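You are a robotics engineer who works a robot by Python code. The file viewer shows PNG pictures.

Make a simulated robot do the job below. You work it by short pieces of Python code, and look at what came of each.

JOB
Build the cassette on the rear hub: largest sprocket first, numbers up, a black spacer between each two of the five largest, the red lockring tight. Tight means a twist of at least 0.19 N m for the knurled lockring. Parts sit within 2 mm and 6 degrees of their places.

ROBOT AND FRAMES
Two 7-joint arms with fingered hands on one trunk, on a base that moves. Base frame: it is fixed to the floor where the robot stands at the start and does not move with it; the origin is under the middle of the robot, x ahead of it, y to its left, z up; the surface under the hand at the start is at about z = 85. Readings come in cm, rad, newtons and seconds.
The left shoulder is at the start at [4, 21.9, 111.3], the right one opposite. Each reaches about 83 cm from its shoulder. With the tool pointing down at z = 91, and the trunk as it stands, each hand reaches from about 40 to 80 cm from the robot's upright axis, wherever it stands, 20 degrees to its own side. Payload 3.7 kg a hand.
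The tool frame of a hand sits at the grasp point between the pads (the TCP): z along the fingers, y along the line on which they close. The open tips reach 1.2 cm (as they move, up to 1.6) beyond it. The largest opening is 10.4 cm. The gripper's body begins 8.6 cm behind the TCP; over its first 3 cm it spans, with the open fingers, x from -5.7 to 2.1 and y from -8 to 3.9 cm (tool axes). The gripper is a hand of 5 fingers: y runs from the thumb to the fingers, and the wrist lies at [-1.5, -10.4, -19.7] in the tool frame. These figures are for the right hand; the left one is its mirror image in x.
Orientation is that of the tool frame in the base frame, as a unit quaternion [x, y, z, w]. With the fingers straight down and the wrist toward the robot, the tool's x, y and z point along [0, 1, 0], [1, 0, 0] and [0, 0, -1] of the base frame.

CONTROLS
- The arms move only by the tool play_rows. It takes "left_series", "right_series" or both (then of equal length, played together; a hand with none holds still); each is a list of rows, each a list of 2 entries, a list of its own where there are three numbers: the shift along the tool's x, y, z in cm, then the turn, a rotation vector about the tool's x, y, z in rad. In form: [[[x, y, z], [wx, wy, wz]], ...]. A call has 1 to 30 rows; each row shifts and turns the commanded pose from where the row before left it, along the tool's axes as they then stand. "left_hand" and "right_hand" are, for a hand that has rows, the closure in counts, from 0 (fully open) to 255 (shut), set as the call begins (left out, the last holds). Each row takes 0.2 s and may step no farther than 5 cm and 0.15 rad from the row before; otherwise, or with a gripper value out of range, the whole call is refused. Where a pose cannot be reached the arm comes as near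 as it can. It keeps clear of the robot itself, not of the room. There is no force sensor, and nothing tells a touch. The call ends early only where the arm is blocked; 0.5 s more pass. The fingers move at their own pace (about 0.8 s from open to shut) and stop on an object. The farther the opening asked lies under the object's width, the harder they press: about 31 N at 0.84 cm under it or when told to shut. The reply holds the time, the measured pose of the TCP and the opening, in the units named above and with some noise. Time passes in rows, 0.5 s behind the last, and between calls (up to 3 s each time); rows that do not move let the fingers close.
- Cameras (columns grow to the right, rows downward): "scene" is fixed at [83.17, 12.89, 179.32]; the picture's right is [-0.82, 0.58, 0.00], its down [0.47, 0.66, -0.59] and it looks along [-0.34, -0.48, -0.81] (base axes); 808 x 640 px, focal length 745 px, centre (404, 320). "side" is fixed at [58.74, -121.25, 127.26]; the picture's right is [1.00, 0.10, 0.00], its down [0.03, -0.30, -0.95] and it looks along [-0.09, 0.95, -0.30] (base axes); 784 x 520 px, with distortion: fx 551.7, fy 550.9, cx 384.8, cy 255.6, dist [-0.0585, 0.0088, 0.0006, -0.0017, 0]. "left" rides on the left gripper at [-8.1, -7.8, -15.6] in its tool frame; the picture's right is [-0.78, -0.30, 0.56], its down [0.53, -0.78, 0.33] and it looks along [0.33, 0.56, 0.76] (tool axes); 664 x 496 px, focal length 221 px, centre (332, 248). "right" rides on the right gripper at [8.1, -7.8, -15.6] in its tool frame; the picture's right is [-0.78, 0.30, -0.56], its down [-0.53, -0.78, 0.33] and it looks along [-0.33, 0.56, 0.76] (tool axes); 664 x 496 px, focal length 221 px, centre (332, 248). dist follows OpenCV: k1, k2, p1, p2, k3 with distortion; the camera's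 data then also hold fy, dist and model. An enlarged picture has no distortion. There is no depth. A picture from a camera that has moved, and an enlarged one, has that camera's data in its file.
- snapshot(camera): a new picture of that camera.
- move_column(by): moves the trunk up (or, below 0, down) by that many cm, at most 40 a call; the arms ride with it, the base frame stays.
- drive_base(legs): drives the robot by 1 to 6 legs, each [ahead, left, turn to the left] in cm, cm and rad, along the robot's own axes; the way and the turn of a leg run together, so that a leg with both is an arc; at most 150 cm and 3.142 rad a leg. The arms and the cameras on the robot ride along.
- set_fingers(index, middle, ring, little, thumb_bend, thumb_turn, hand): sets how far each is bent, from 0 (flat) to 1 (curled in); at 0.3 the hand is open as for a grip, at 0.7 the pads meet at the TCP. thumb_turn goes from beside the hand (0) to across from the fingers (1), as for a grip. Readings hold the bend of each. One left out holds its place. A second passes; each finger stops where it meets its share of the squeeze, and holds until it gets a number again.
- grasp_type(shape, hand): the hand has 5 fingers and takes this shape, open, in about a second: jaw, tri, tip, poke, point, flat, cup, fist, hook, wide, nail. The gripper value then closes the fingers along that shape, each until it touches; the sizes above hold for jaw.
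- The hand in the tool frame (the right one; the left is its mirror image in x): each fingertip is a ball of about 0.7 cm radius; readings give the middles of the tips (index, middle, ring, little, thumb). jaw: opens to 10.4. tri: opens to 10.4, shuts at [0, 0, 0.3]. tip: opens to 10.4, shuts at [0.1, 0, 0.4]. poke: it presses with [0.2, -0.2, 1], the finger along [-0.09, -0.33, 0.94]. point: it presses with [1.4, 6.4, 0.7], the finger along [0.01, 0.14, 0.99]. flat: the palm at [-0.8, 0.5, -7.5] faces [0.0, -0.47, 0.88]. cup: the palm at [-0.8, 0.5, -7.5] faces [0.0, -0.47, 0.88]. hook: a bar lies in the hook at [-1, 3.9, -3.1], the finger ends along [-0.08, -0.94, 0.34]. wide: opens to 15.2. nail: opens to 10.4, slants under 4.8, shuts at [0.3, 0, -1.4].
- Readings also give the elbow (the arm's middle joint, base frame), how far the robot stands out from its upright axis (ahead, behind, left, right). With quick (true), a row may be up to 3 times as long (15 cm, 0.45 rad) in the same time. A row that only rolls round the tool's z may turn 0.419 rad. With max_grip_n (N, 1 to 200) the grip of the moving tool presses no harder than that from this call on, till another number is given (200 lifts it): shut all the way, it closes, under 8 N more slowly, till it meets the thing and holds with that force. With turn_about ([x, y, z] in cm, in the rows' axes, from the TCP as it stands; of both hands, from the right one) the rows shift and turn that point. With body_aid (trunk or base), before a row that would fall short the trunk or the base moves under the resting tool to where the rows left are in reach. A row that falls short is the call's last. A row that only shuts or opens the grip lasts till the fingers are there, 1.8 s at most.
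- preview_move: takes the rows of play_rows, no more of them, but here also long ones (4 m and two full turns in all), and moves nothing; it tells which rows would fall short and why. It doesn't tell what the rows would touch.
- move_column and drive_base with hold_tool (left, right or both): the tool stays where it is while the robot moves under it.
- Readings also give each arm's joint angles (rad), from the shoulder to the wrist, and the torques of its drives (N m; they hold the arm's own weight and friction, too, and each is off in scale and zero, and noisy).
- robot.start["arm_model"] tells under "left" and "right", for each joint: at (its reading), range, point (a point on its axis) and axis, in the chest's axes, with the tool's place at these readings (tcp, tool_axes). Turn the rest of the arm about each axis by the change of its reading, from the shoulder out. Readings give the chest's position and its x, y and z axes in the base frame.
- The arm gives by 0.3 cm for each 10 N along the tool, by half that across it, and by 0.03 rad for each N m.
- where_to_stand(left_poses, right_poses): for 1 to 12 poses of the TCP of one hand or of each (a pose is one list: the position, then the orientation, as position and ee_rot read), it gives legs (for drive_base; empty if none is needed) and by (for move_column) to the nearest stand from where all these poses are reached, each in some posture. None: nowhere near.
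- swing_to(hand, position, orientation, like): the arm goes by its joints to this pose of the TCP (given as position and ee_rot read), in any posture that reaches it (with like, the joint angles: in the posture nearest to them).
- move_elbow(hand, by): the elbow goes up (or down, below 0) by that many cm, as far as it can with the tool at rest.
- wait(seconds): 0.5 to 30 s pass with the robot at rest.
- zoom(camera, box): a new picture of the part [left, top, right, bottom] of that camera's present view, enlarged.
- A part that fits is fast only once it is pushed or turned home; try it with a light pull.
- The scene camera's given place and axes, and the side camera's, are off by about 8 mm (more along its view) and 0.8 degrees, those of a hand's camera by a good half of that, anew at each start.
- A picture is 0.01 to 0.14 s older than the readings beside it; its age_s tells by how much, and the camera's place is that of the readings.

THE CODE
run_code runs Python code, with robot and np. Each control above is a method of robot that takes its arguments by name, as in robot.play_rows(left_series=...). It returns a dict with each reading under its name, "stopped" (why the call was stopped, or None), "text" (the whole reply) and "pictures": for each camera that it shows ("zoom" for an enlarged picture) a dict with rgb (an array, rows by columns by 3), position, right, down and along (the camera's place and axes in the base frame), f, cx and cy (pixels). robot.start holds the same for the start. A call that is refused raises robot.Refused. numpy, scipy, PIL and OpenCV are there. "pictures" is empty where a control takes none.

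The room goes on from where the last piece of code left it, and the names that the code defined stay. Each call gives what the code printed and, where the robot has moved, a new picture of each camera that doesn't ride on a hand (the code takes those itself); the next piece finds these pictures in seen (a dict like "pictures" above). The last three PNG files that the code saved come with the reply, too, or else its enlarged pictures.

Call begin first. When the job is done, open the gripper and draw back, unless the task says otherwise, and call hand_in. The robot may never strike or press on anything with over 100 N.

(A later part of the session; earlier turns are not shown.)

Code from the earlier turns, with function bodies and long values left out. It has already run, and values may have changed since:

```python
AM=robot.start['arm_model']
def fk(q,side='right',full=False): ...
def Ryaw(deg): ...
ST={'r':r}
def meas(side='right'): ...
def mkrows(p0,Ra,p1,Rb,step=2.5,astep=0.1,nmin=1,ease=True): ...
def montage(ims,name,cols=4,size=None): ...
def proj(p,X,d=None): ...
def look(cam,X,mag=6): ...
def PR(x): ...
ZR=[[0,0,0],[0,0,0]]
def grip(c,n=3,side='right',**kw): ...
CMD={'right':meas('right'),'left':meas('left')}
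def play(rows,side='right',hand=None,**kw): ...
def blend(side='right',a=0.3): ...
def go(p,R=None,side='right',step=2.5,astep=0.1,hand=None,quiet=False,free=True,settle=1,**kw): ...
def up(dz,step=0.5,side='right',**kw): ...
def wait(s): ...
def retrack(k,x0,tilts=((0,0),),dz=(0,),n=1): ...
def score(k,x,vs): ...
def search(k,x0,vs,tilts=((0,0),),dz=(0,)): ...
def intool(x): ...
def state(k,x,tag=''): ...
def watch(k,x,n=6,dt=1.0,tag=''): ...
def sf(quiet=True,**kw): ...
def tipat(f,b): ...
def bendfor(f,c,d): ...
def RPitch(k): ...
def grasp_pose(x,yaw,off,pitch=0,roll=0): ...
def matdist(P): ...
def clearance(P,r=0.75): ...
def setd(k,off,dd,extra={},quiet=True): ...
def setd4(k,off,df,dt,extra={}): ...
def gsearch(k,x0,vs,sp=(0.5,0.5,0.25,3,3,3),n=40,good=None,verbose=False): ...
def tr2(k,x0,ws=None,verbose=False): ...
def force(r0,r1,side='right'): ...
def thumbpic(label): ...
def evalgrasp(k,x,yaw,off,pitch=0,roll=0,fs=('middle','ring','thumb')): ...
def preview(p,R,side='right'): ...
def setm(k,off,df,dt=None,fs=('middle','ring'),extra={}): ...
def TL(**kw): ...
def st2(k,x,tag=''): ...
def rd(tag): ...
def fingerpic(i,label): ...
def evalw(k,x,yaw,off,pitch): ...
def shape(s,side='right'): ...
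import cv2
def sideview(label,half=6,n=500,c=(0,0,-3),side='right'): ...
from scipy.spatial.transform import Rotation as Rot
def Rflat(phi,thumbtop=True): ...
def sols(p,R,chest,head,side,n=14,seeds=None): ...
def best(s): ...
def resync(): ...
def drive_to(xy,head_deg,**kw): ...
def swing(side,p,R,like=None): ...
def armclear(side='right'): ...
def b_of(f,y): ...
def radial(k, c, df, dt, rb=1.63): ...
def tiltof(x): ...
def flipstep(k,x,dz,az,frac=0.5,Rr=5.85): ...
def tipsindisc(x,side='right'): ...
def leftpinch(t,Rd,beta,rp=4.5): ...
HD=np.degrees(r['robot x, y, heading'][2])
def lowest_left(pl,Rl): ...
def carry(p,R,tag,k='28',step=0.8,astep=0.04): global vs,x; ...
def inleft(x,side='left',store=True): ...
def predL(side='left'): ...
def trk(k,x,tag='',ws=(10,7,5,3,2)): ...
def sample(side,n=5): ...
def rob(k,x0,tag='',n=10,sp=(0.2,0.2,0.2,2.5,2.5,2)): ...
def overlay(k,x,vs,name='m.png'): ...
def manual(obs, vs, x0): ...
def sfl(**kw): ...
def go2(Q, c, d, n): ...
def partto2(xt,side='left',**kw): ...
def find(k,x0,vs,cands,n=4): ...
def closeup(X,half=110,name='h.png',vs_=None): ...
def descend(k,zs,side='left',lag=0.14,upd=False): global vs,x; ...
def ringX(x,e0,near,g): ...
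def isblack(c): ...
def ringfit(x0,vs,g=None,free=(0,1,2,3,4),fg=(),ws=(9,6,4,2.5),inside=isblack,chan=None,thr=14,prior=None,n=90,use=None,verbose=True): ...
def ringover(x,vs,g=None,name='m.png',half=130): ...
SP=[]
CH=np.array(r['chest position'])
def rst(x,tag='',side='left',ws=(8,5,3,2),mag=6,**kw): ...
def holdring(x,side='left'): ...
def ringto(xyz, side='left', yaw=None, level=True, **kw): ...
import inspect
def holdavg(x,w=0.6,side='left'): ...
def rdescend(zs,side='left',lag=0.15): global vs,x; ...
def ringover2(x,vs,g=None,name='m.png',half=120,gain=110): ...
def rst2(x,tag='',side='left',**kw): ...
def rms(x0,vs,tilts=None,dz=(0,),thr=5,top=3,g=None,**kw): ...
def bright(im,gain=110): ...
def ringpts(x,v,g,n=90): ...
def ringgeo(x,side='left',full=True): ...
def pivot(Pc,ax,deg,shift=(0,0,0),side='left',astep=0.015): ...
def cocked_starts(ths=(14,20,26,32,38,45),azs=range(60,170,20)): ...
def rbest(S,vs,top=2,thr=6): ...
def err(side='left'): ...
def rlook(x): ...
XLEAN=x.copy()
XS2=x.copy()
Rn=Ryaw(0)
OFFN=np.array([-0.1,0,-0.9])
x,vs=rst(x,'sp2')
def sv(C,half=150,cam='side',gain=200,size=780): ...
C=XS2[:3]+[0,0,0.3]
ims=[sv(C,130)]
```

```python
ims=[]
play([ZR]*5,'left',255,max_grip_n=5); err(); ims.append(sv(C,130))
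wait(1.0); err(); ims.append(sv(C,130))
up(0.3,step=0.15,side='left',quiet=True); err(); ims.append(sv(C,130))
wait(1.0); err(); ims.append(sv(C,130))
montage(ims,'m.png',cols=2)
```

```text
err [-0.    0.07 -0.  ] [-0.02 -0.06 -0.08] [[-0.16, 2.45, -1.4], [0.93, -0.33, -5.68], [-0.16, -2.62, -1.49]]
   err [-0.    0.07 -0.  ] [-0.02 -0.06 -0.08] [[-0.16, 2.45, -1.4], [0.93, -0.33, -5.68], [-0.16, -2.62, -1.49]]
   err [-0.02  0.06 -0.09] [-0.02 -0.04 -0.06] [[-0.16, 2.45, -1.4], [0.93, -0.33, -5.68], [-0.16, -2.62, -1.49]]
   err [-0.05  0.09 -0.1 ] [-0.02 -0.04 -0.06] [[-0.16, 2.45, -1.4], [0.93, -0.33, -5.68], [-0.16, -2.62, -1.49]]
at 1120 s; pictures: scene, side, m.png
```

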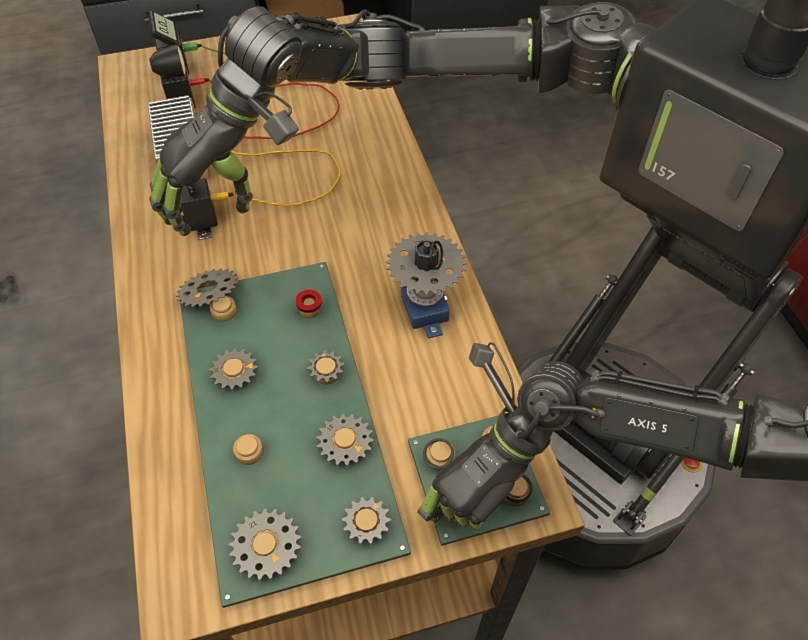

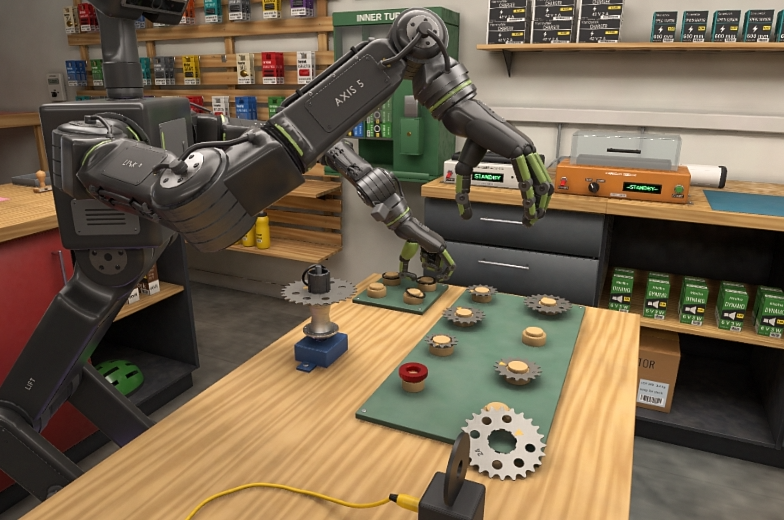

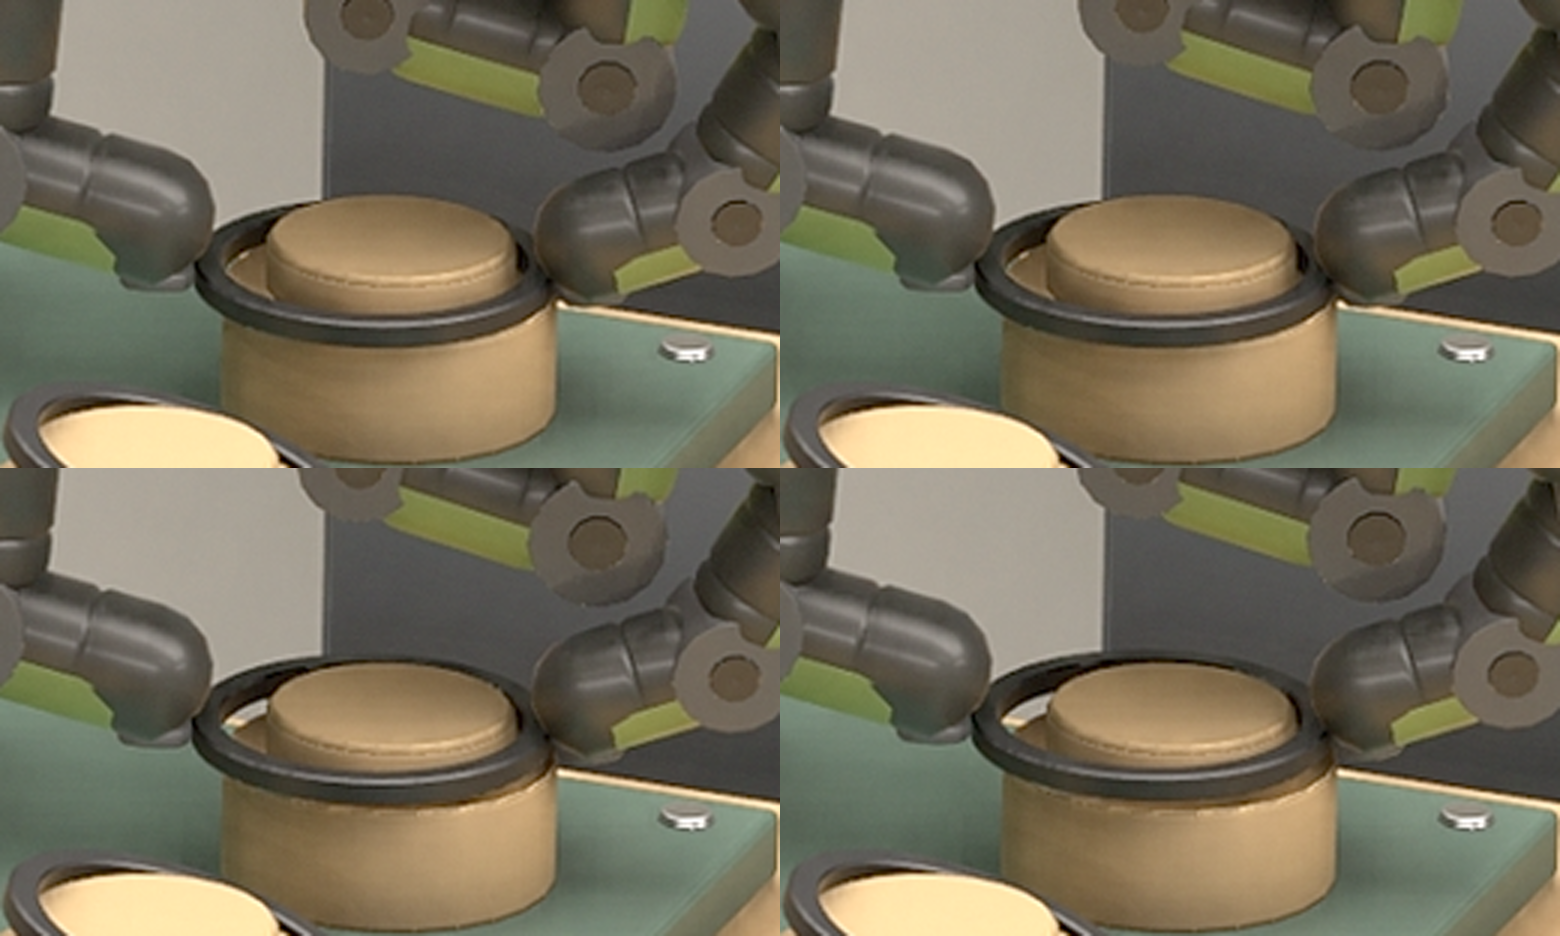

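```python
ims=[]
up(0.7,step=0.2,side='left',quiet=True); err()
def side_ring(x):
    v=look('side',x[:3],6); xx,g,inl=ringfit(x,[v],ws=(8,5,3,2),verbose=False,prior=[.5,30,.5,.05,.05]); print('  ',np.round(xx[:5],2),inl); return xx
x=XS2.copy(); x[2]+=0.88; x[0]-=0.2
x=side_ring(x); ims.append(sv(x[:3],130))
wait(3); x=side_ring(x)
wait(5); x=side_ring(x); ims.append(sv(x[:3],130)); err()
vl=look('left',x[:3],5); ims.append(cv2.resize(bright(vl['rgb'],200),(780,583)))
montage(ims,'m.png',cols=2)
```

```text
err [ 0.01 -0.    0.02] [ 0.04 -0.08 -0.04] [[-0.16, 2.45, -1.4], [0.93, -0.33, -5.68], [-0.16, -2.62, -1.49]]
   [ 56.44 -13.57  88.7    0.5   -0.11] [116]
   [ 56.44 -13.57  88.74   0.55  -0.12] [119]
   [ 56.44 -13.57  88.74   0.56  -0.14] [117]
   err [ 0.   -0.    0.01] [-0.04 -0.   -0.04] [[-0.16, 2.45, -1.4], [0.93, -0.33, -5.68], [-0.16, -2.62, -1.49]]
at 1130 s; pictures: scene, side, m.png
```

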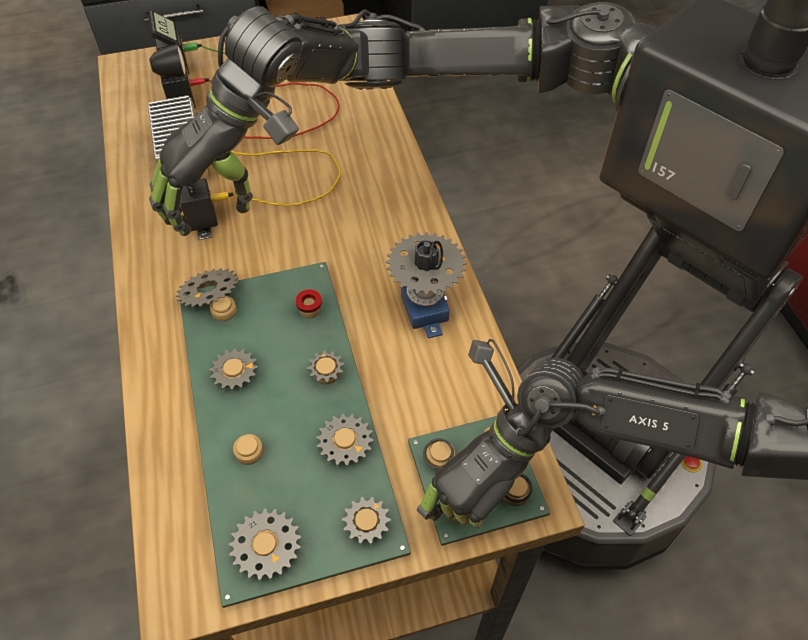

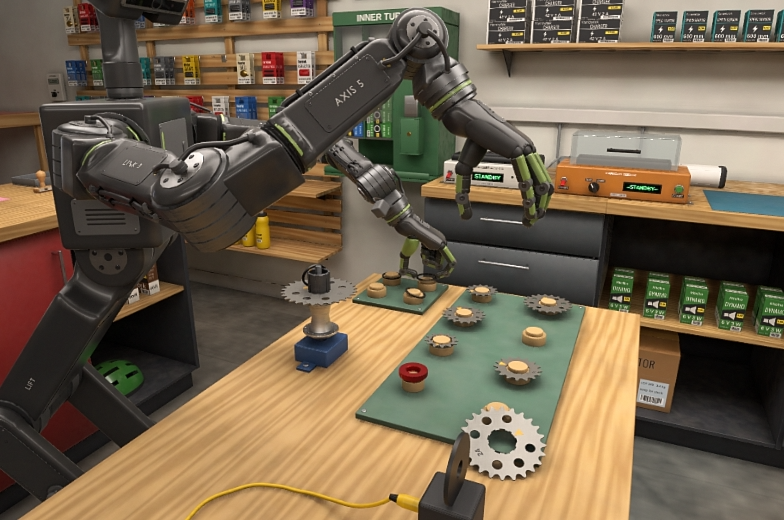

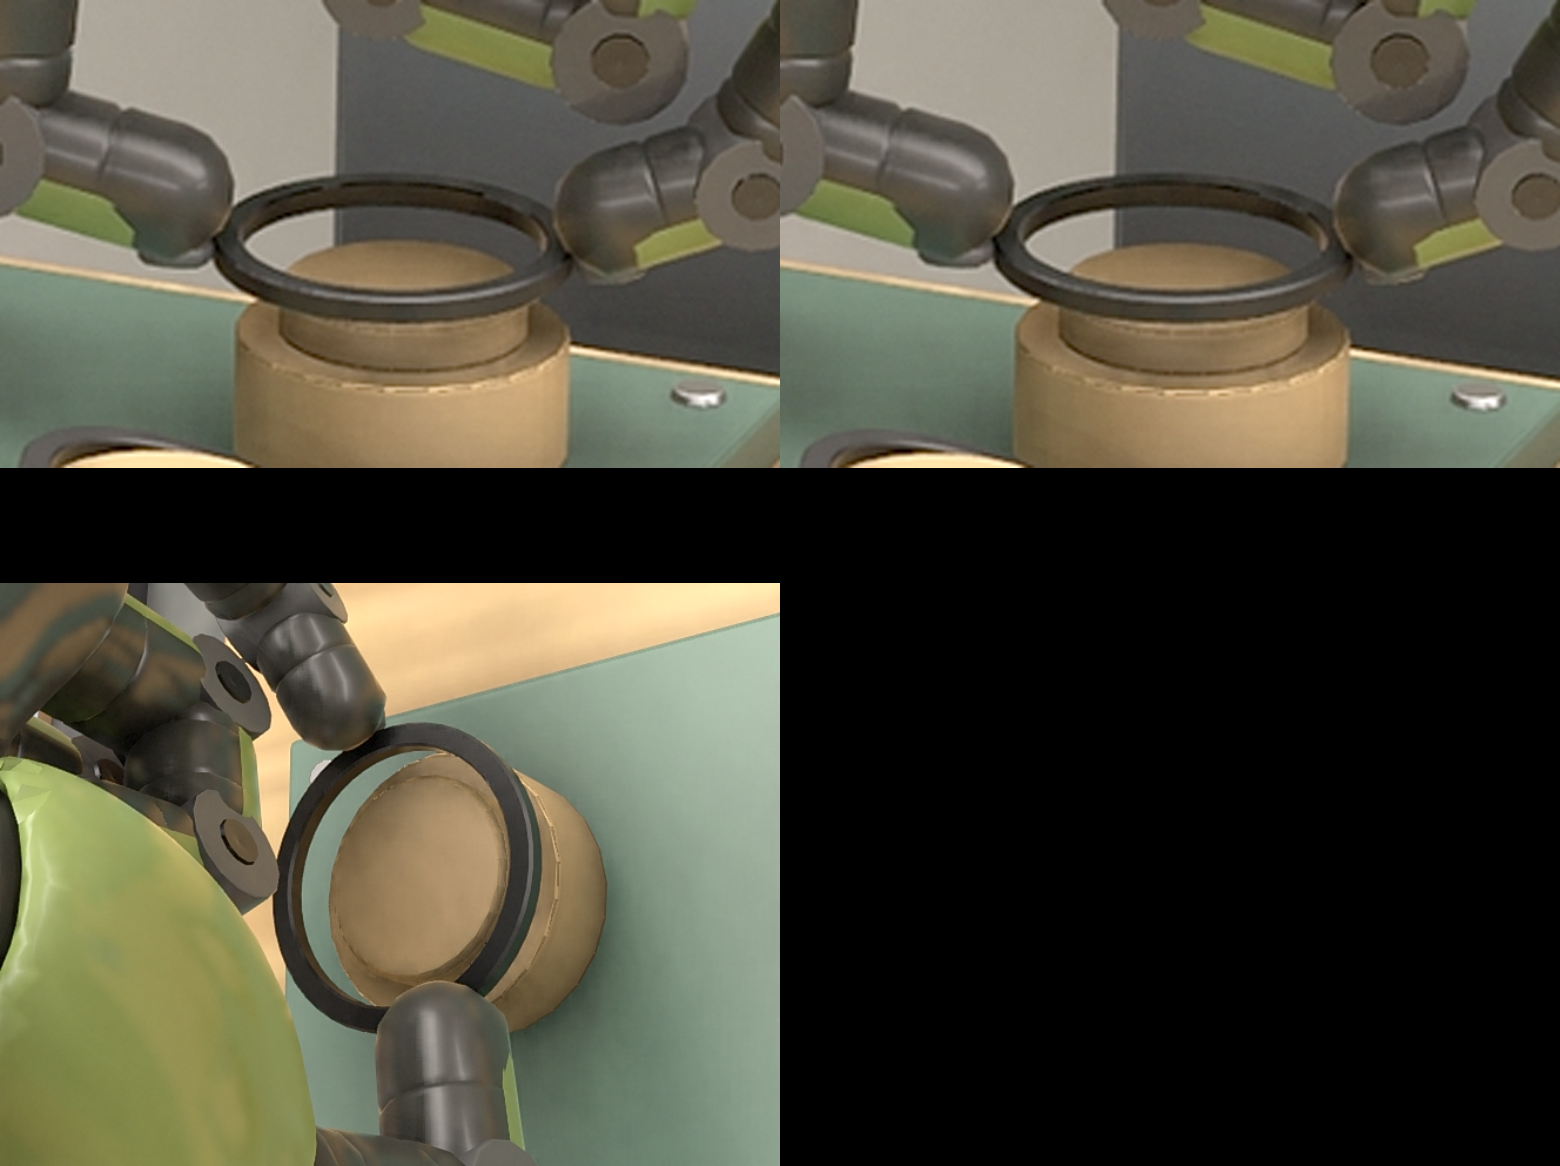

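```python
p,R=CMD['left']; t=np.array([56.44,-13.57,88.74]); print('ring in tool',R.T@(t-p)); 
go(p+[0.12,0,-0.87],side='left',step=0.2,quiet=True)
play([ZR]*4,'left',142); up(3,step=0.6,side='left',quiet=True)
go(np.array([50,-24,100]),Ryaw(-10),side='left',step=1.5,quiet=True)
x,vs=rst(XS2,'sp2'); SP[2]=x[:3].copy()
ringover(x,vs)
tL,RL=PR(XLEAN); n=RL[:,2]; azn=np.degrees(np.arctan2(n[1],n[0])); print(azn)
def Rlean(az,beta,opt,roll=0):
    a=np.radians(az); b=np.radians(beta); z=-np.array([np.sin(b)*np.cos(a),np.sin(b)*np.sin(a),np.cos(b)])
    y=np.array([np.sin(a),-np.cos(a),0])*(1 if opt=='A' else -1); xx=np.cross(y,z)
    return np.c_[xx,y,z]@Rot.from_euler('z',roll,degrees=True).as_matrix()
for opt in 'AB':
    for beta in (70.7,58,45,30,15,0):
        R=Rlean(azn,beta,opt); s=sols(tL-R@np.array([-0.1,0,-1.1]),R,CH,HD,'left',n=10)
        print(opt,beta,np.round(R[:,0],2),best(s),np.round(s[0][1],2) if s else '',np.round(s[0][2]) if s else '',np.round(s[0][3]) if s else '')
```

```text
ring in tool [-0.17  -0.113 -1.078]
sp2 [ 56.49 -13.66  87.85   0.24  -0.14] inl [174, 85] tool [11.24  4.63 12.12] r [11.46 11.45 13.63] n [13.69 17.14 13.82]
126.45304891059158
A 70.7 [-0.2   0.27 -0.94] 0.19 [ 0.26 -0.21 -1.23  1.89 -0.74 -1.23  2.13] [ 10. -10.  88.] [ 20. -33. 103.]
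A 58 [-0.31  0.43 -0.85] 0.11 [ 1.28 -0.22 -1.77  1.89  0.14 -1.72  2.89] [ 31.  -7. 109.] [ 21. -34. 107.]
A 45 [-0.42  0.57 -0.71] 0.12 [ 1.43 -0.28 -1.73  1.83 -2.67  1.73 -0.33] [ 31.  -8. 113.] [ 23. -36. 111.]
A 30 [-0.51  0.7  -0.5 ] 0.05 [ 1.23 -0.35 -1.51  1.68  0.44 -1.93  2.38] [ 30. -11. 108.] [ 25. -39. 114.]
A 15 [-0.57  0.78 -0.26] None   
A 0 [-0.59  0.8   0.  ] None   
B 70.7 [ 0.2  -0.27  0.94] 0.57 [ 1.48  0.17 -1.85  1.7  -0.12  0.21  0.14] [ 31.   6. 114.] [ 38. -22. 106.]
B 58 [ 0.31 -0.43  0.85] 0.48 [ 1.66  0.08 -1.93  1.65 -0.28  0.28  0.59] [ 32.   3. 120.] [ 39. -23. 110.]
B 45 [ 0.42 -0.57  0.71] 0.19 [ 1.74 -0.   -1.93  1.55  2.67 -0.47 -2.15] [ 32.   0. 122.] [ 41. -26. 113.]
B 30 [ 0.51 -0.7   0.5 ] 0.33 [ 1.55 -0.07 -1.63  1.36  2.16 -0.92 -1.65] [ 32.  -2. 117.] [ 43. -29. 115.]
B 15 [ 0.57 -0.78  0.26] 0.1 [ 1.24 -0.3  -1.11  1.08  1.62 -1.55 -1.46] [ 30.  -9. 109.] [ 46. -33. 117.]
B 0 [ 0.59 -0.8   0.  ] None
at 1138 s; pictures: scene, side, m.png
```

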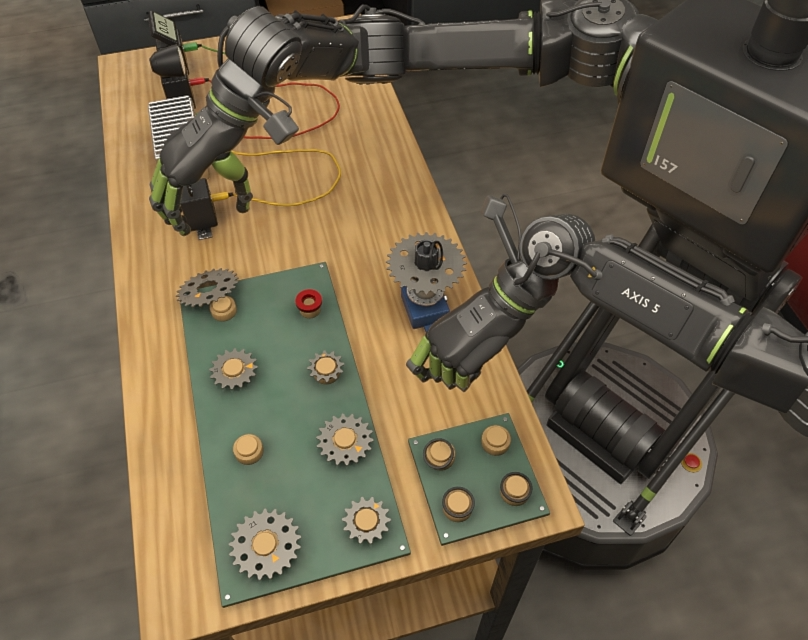

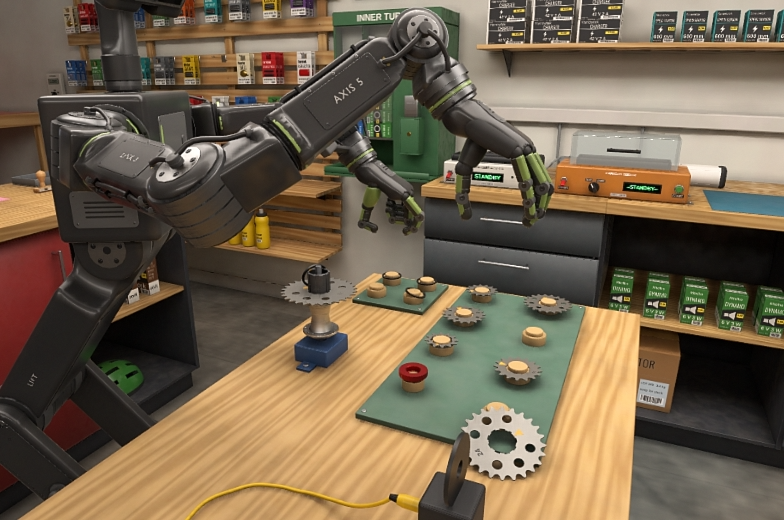

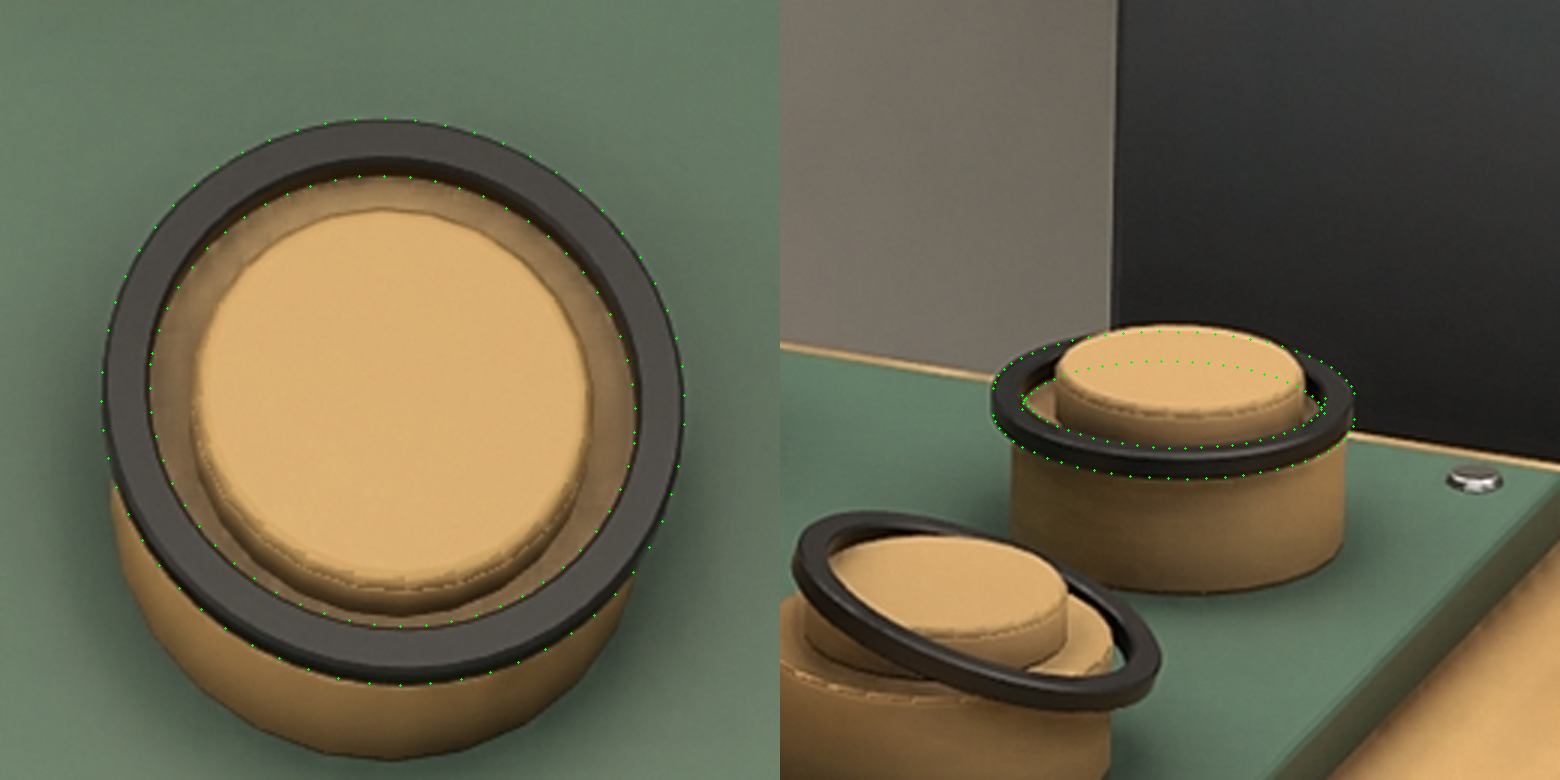

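```python
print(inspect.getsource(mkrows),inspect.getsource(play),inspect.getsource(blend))
def chestRp():
    r=ST['r']; return np.array(r['chest axes']).T,np.array(r['chest position'])
def fkb(q,side):
    Rc,pc=chestRp(); o=fk(np.array(q),side,True); return Rc@o[0]+pc,Rc@o[1],o[2]@Rc.T+pc
def jplan(side,q1,n=12,show=True):
    q0=np.array(ST['r'][side+'_joint angles']); out=[]
    for s in np.linspace(0,1,n+1)[1:]:
        p,R,P=fkb(q0+s*(np.array(q1)-q0),side); out.append((p,R))
        if show: print(np.round(p,1),'z',np.round(R[:,2],2),'cam',np.round(p+R@np.array([-8.1 if side=='left' else 8.1,-7.8,-15.6])))
    return out
OFFN=np.array([-0.16,-0.09,-1.12])
RB=Rlean(azn,70.7,'B'); pB=tL-RB@OFFN
pre=pB-9*RB[:,2]+[0,0,3]
s=sols(pre,RB,CH,HD,'left',n=0,seeds=[np.array([1.48,0.17,-1.85,1.7,-0.12,0.21,0.14])]); qpre=s[0][1]; print(pre,qpre,s[0][0]); print(ST['r']['left_joint angles'],AM['left']['range'])
PL=jplan('left',qpre)
```

```text
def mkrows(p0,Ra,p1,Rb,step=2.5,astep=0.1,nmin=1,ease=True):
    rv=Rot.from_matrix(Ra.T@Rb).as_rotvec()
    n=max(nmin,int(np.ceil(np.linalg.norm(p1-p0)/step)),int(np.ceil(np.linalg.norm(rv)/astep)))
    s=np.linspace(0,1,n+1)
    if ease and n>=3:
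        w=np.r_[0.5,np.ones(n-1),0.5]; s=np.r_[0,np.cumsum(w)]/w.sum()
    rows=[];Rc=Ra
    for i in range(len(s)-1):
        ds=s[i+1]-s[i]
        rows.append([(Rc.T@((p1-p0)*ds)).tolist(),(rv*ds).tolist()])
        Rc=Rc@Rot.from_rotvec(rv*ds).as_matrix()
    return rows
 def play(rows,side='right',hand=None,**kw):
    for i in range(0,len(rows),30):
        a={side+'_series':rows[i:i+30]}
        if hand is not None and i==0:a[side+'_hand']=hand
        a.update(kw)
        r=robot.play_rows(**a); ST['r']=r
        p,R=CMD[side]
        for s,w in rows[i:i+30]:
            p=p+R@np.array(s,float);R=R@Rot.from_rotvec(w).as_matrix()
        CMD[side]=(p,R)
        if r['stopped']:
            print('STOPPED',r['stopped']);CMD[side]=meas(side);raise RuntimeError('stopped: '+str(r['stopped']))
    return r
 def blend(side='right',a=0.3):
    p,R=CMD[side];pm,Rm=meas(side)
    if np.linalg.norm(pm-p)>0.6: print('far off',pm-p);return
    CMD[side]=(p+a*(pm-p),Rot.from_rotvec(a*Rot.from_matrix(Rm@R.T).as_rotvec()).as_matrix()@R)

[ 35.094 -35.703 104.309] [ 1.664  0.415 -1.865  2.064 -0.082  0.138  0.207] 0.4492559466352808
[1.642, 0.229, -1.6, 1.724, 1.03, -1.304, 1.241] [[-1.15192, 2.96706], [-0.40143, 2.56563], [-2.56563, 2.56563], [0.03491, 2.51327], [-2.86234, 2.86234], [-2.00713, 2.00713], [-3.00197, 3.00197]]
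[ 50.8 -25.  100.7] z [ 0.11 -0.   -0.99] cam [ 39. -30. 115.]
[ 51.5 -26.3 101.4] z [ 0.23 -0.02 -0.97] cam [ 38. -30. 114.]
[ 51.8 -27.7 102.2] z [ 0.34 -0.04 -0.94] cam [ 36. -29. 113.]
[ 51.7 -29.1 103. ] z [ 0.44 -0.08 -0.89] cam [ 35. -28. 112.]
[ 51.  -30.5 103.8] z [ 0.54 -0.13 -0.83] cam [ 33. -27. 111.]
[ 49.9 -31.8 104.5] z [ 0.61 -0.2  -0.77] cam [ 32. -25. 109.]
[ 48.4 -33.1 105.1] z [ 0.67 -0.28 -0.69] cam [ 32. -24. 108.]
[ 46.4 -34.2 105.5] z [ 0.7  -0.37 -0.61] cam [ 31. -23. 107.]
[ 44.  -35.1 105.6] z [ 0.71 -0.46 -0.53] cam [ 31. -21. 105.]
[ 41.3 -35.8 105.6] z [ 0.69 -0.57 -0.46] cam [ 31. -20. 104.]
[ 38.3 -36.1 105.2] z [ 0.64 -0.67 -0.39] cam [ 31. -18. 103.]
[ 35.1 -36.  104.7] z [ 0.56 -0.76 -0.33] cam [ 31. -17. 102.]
at 1138 s; pictures: none, as the robot has not moved
```

```python
def gopath(PL,side='left',step=1.5,astep=0.08,**kw):
    p,R=CMD[side]; rows=[]
    for p1,R1 in PL:
        rows+=mkrows(p,R,np.array(p1),R1,step,astep,ease=False); p,R=np.array(p1),R1
    play(rows+[ZR],side,**kw); blend(side); print('q',ST['r'][side+'_joint angles'],ST['r'][side+'_elbow'],ST['r']['chest position']); err(side)
gopath(PL[:-1]+[(pre,RB)])
go(pB-2.5*RB[:,2],RB,side='left',step=0.8)
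vs=[look('scene',tL,5),look('side',tL,5)]; vl=look('left',tL,4)
montage([cv2.resize(bright(v['rgb'],170),(780,int(780*v['rgb'].shape[0]/v['rgb'].shape[1]))) for v in vs+[vl]],'m.png',cols=2)
```

```text
q [1.691, 0.424, -1.876, 2.086, 0.037, 0.124, 0.11] [27.65, 12.75, 120.76] [0.65, -25.77, 117.43]
   err [-0.   -0.14  0.08] [0.07 0.15 0.28] [[-0.15, 2.96, -1.4], [0.89, -0.44, -4.85], [-0.09, -3.05, -1.52]]
go left [ 38.739 -40.637  99.16 ] yaw -143.5 err [ 0.06  0.02 -0.09] [-0.17  0.1   0.23] q [ 1.53  0.24 -1.87  1.83 -0.01  0.16  0.05]
at 1148 s; pictures: scene, side, m.png
```

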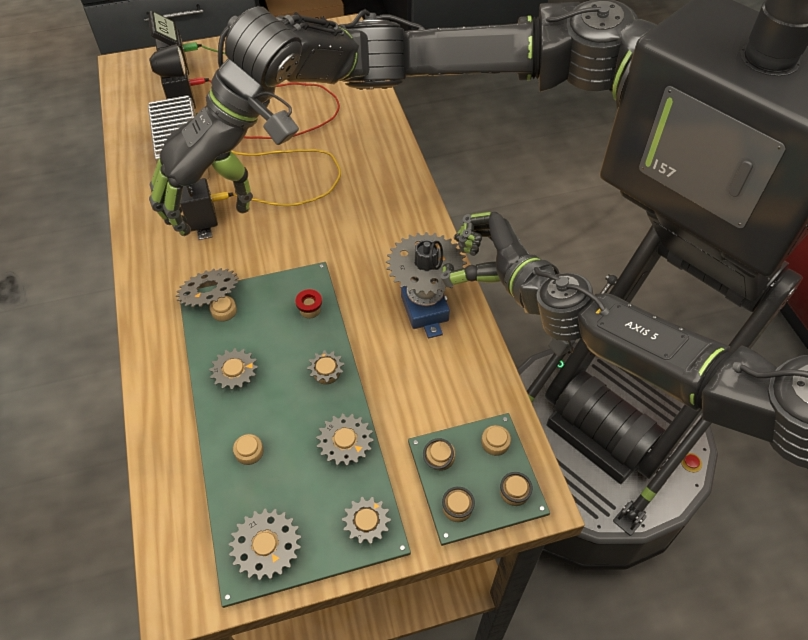

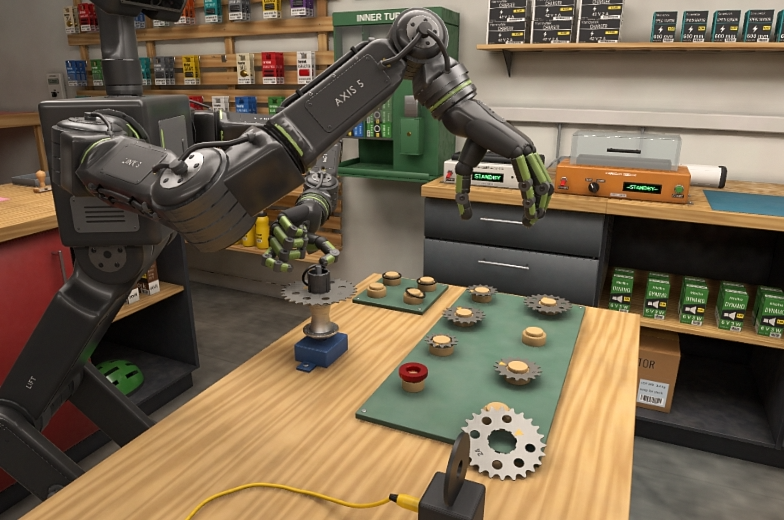

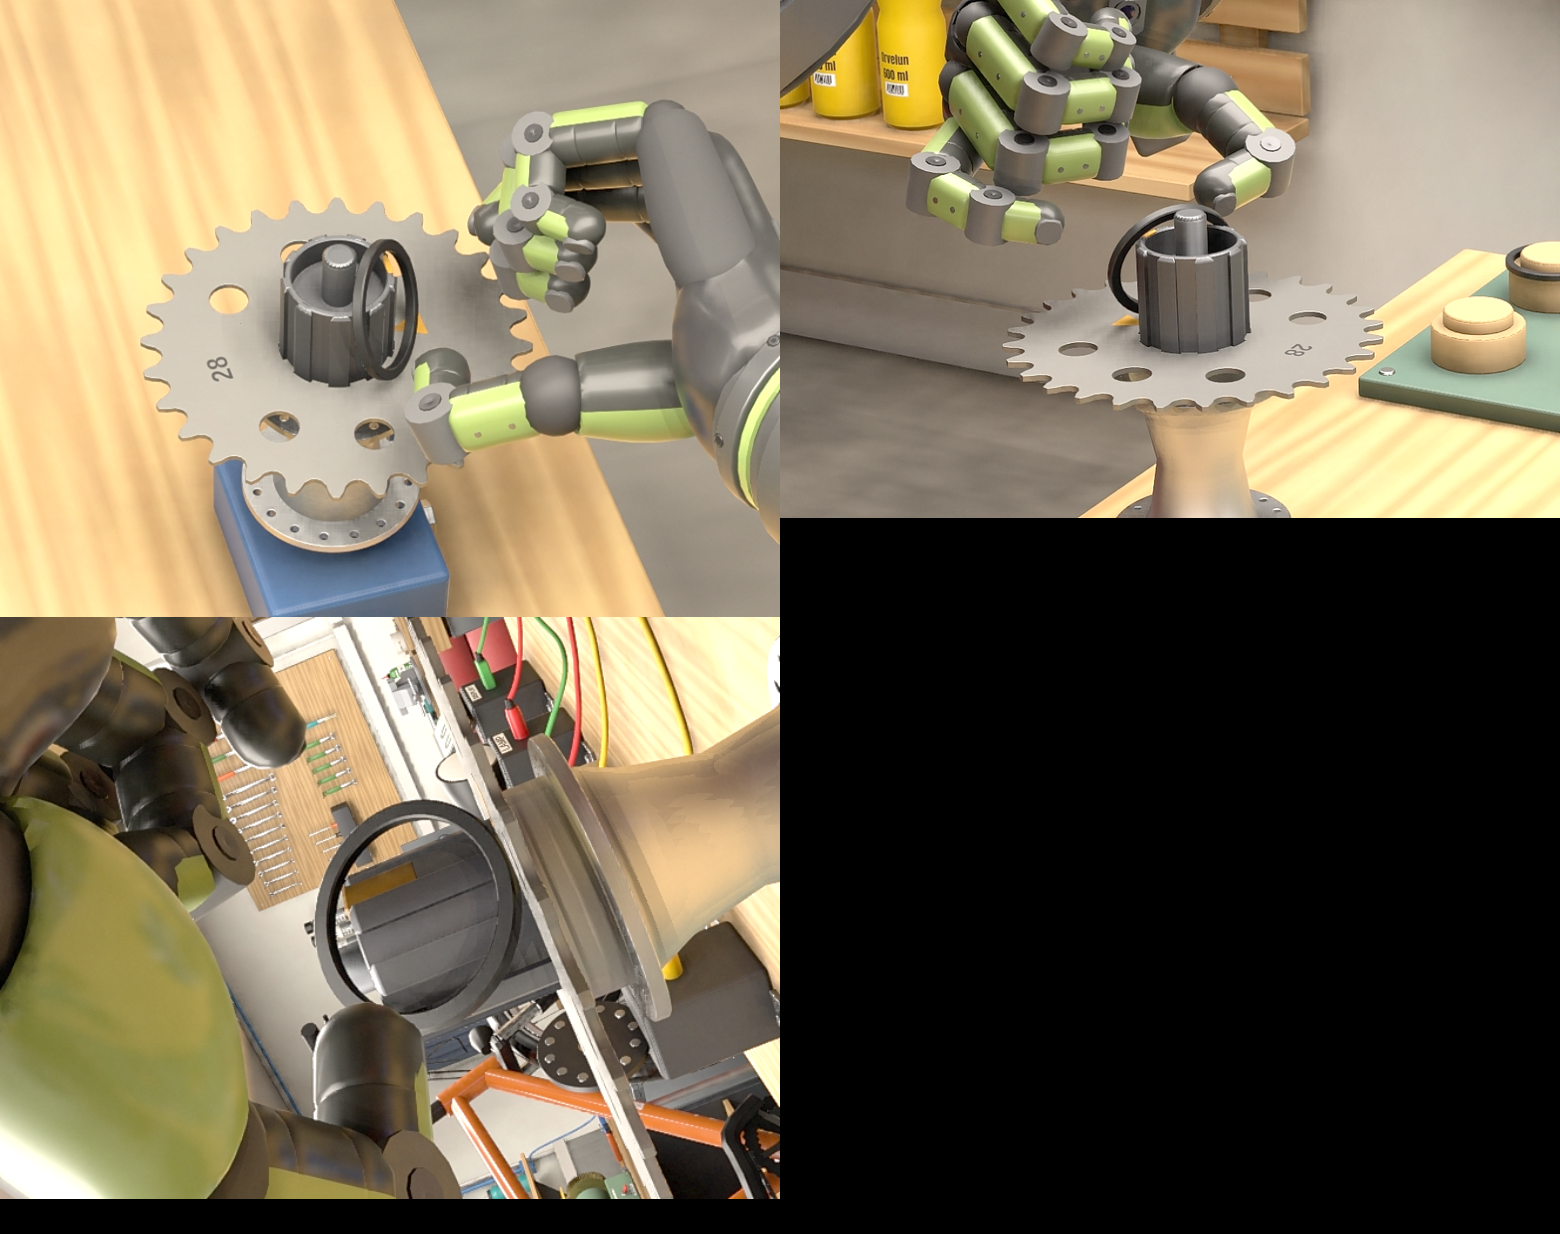

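```python
def tipsover(C,side='left',idx=(0,4),half=150,cams=('scene','side'),gain=170,name='m.png',extra=[]):
    p,R=meas(side); T=p+np.array(ST['r'][side+'_fingertips'])[list(idx)]@R.T; ims=[]
    for cam in cams:
        v=look(cam,C,6); c=proj(v,np.array(C))[0].astype(int); o=np.maximum(c-half,0); S=780/(2*half)
        im=cv2.resize(np.ascontiguousarray(bright(v['rgb'][o[1]:o[1]+2*half,o[0]:o[0]+2*half],gain)),None,fx=S,fy=S,interpolation=cv2.INTER_CUBIC)
        for t_ in T:
            u=(proj(v,t_)[0]-o+0.5)*S-0.5; rr=np.linalg.norm(proj(v,t_+0.7*np.array(v['right']))[0]-proj(v,t_)[0])*S
            cv2.circle(im,(int(u[0]),int(u[1])),int(rr),(255,0,0),1)
        ims.append(im)
    montage(ims+extra,name,cols=2)
go(pB-0.3*RB[:,2],RB,side='left',step=0.3)
go(pB,RB,side='left',step=0.1)
vl=look('left',tL,5)
tipsover(tL,extra=[cv2.resize(bright(vl['rgb'],200),(780,583))])
p,R=meas('left'); print(R.T@(tL-p))
```

```text
go left [ 39.973 -42.308  98.433] yaw -143.5 err [ 0.05 -0.11 -0.15] [-0.15  0.12 -0.21] q [ 1.51  0.18 -1.86  1.74 -0.01  0.2   0.05]
go left [ 40.141 -42.535  98.334] yaw -143.5 err [ 0.06 -0.    0.14] [-0.15  0.12 -0.21] q [ 1.51  0.17 -1.86  1.72 -0.01  0.2   0.05]
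[-0.3   -0.041 -1.112]
at 1151 s; pictures: scene, side, m.png
```

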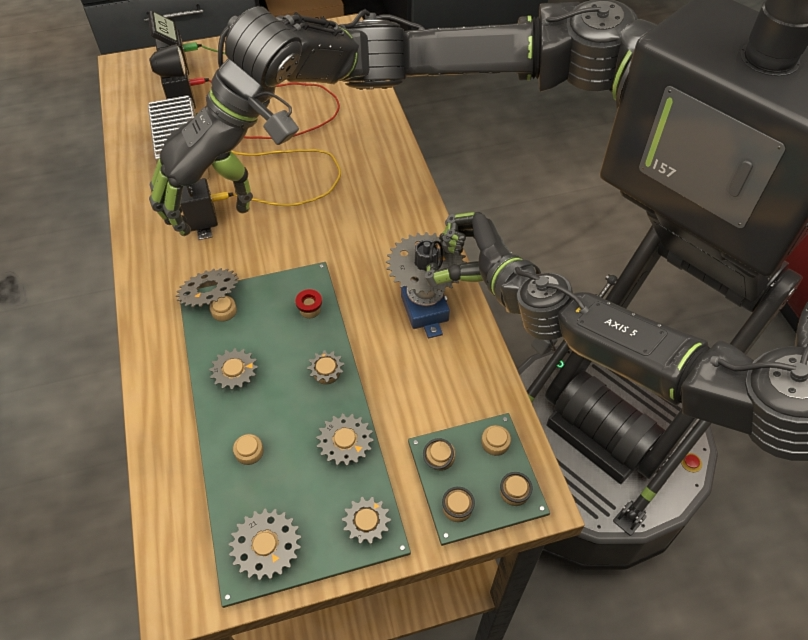

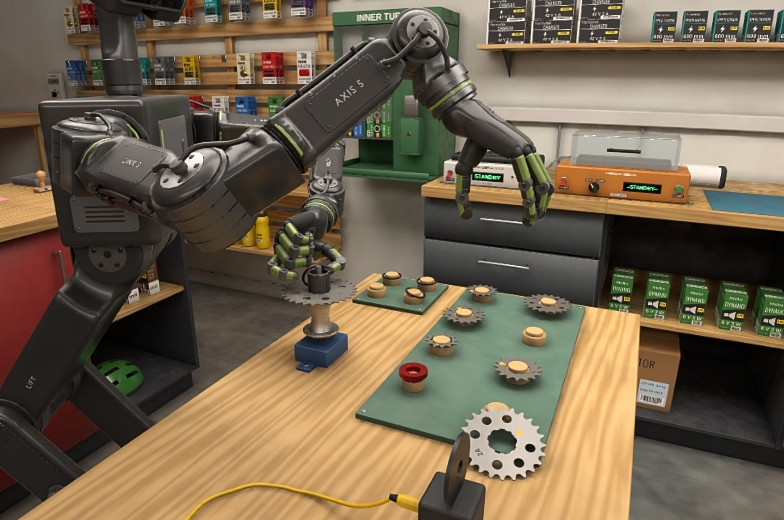

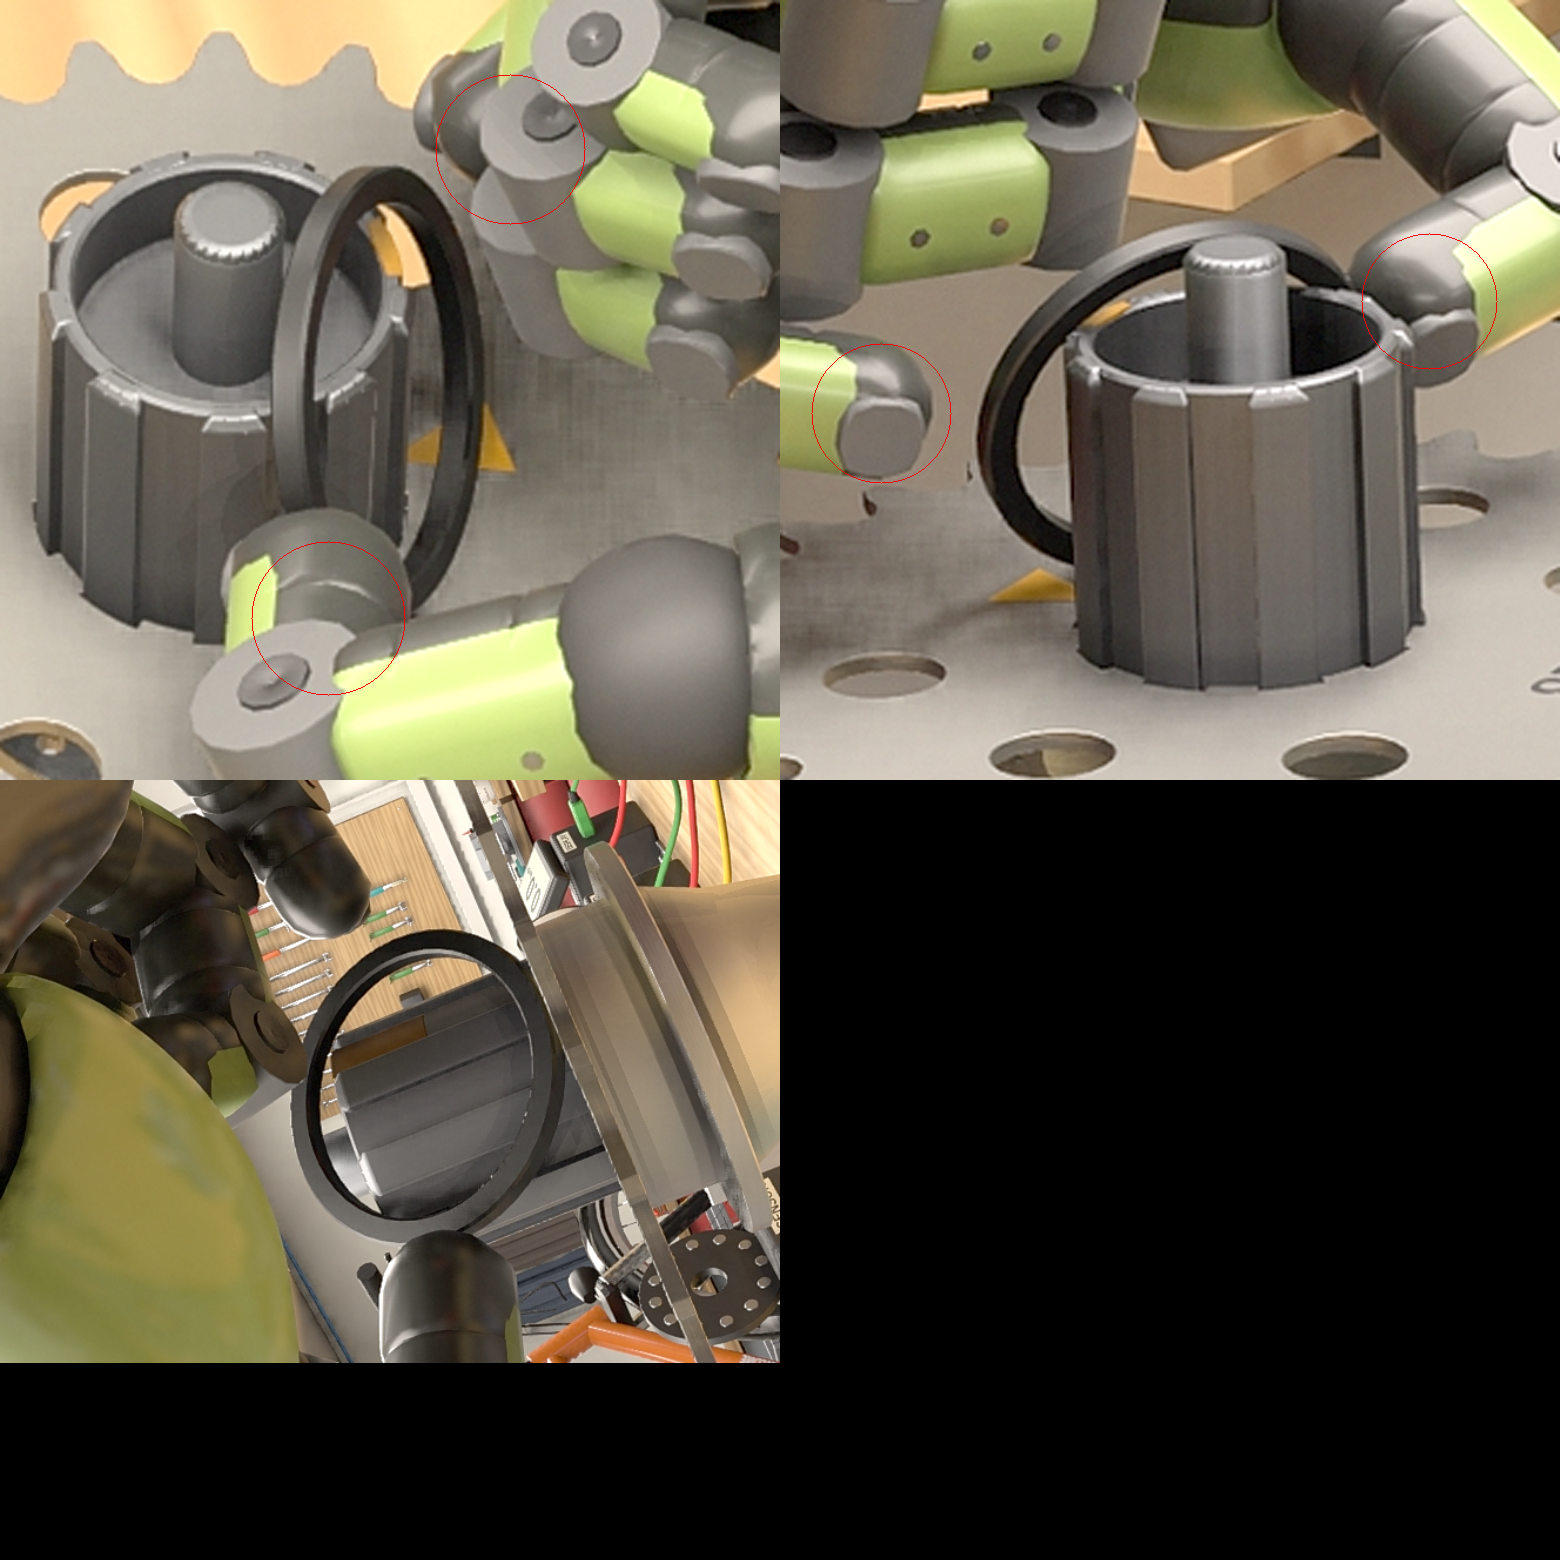

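```python
go(CMD['left'][0]-0.13*RB[:,0]-0.08*RB[:,1]+0.02*RB[:,2],RB,side='left',step=0.1)
play([ZR]*4,'left',155,max_grip_n=5); err()
vl=look('left',tL,5)
tipsover(tL,extra=[cv2.resize(bright(vl['rgb'],200),(780,583))])
p,R=meas('left'); print(R.T@(tL-p))
```

```text
go left [ 40.209 -42.47   98.245] yaw -143.5 err [-0.05 -0.14  0.06] [-0.16  0.23 -0.16] q [ 1.51  0.18 -1.86  1.72 -0.01  0.2   0.05]
   err [-0.01 -0.09  0.06] [-0.1   0.05 -0.17] [[-0.21, 2.76, -1.35], [0.87, -0.39, -4.67], [-0.12, -2.76, -1.56]]
[-0.171 -0.092 -1.196]
at 1153 s; pictures: scene, side, m.png
```

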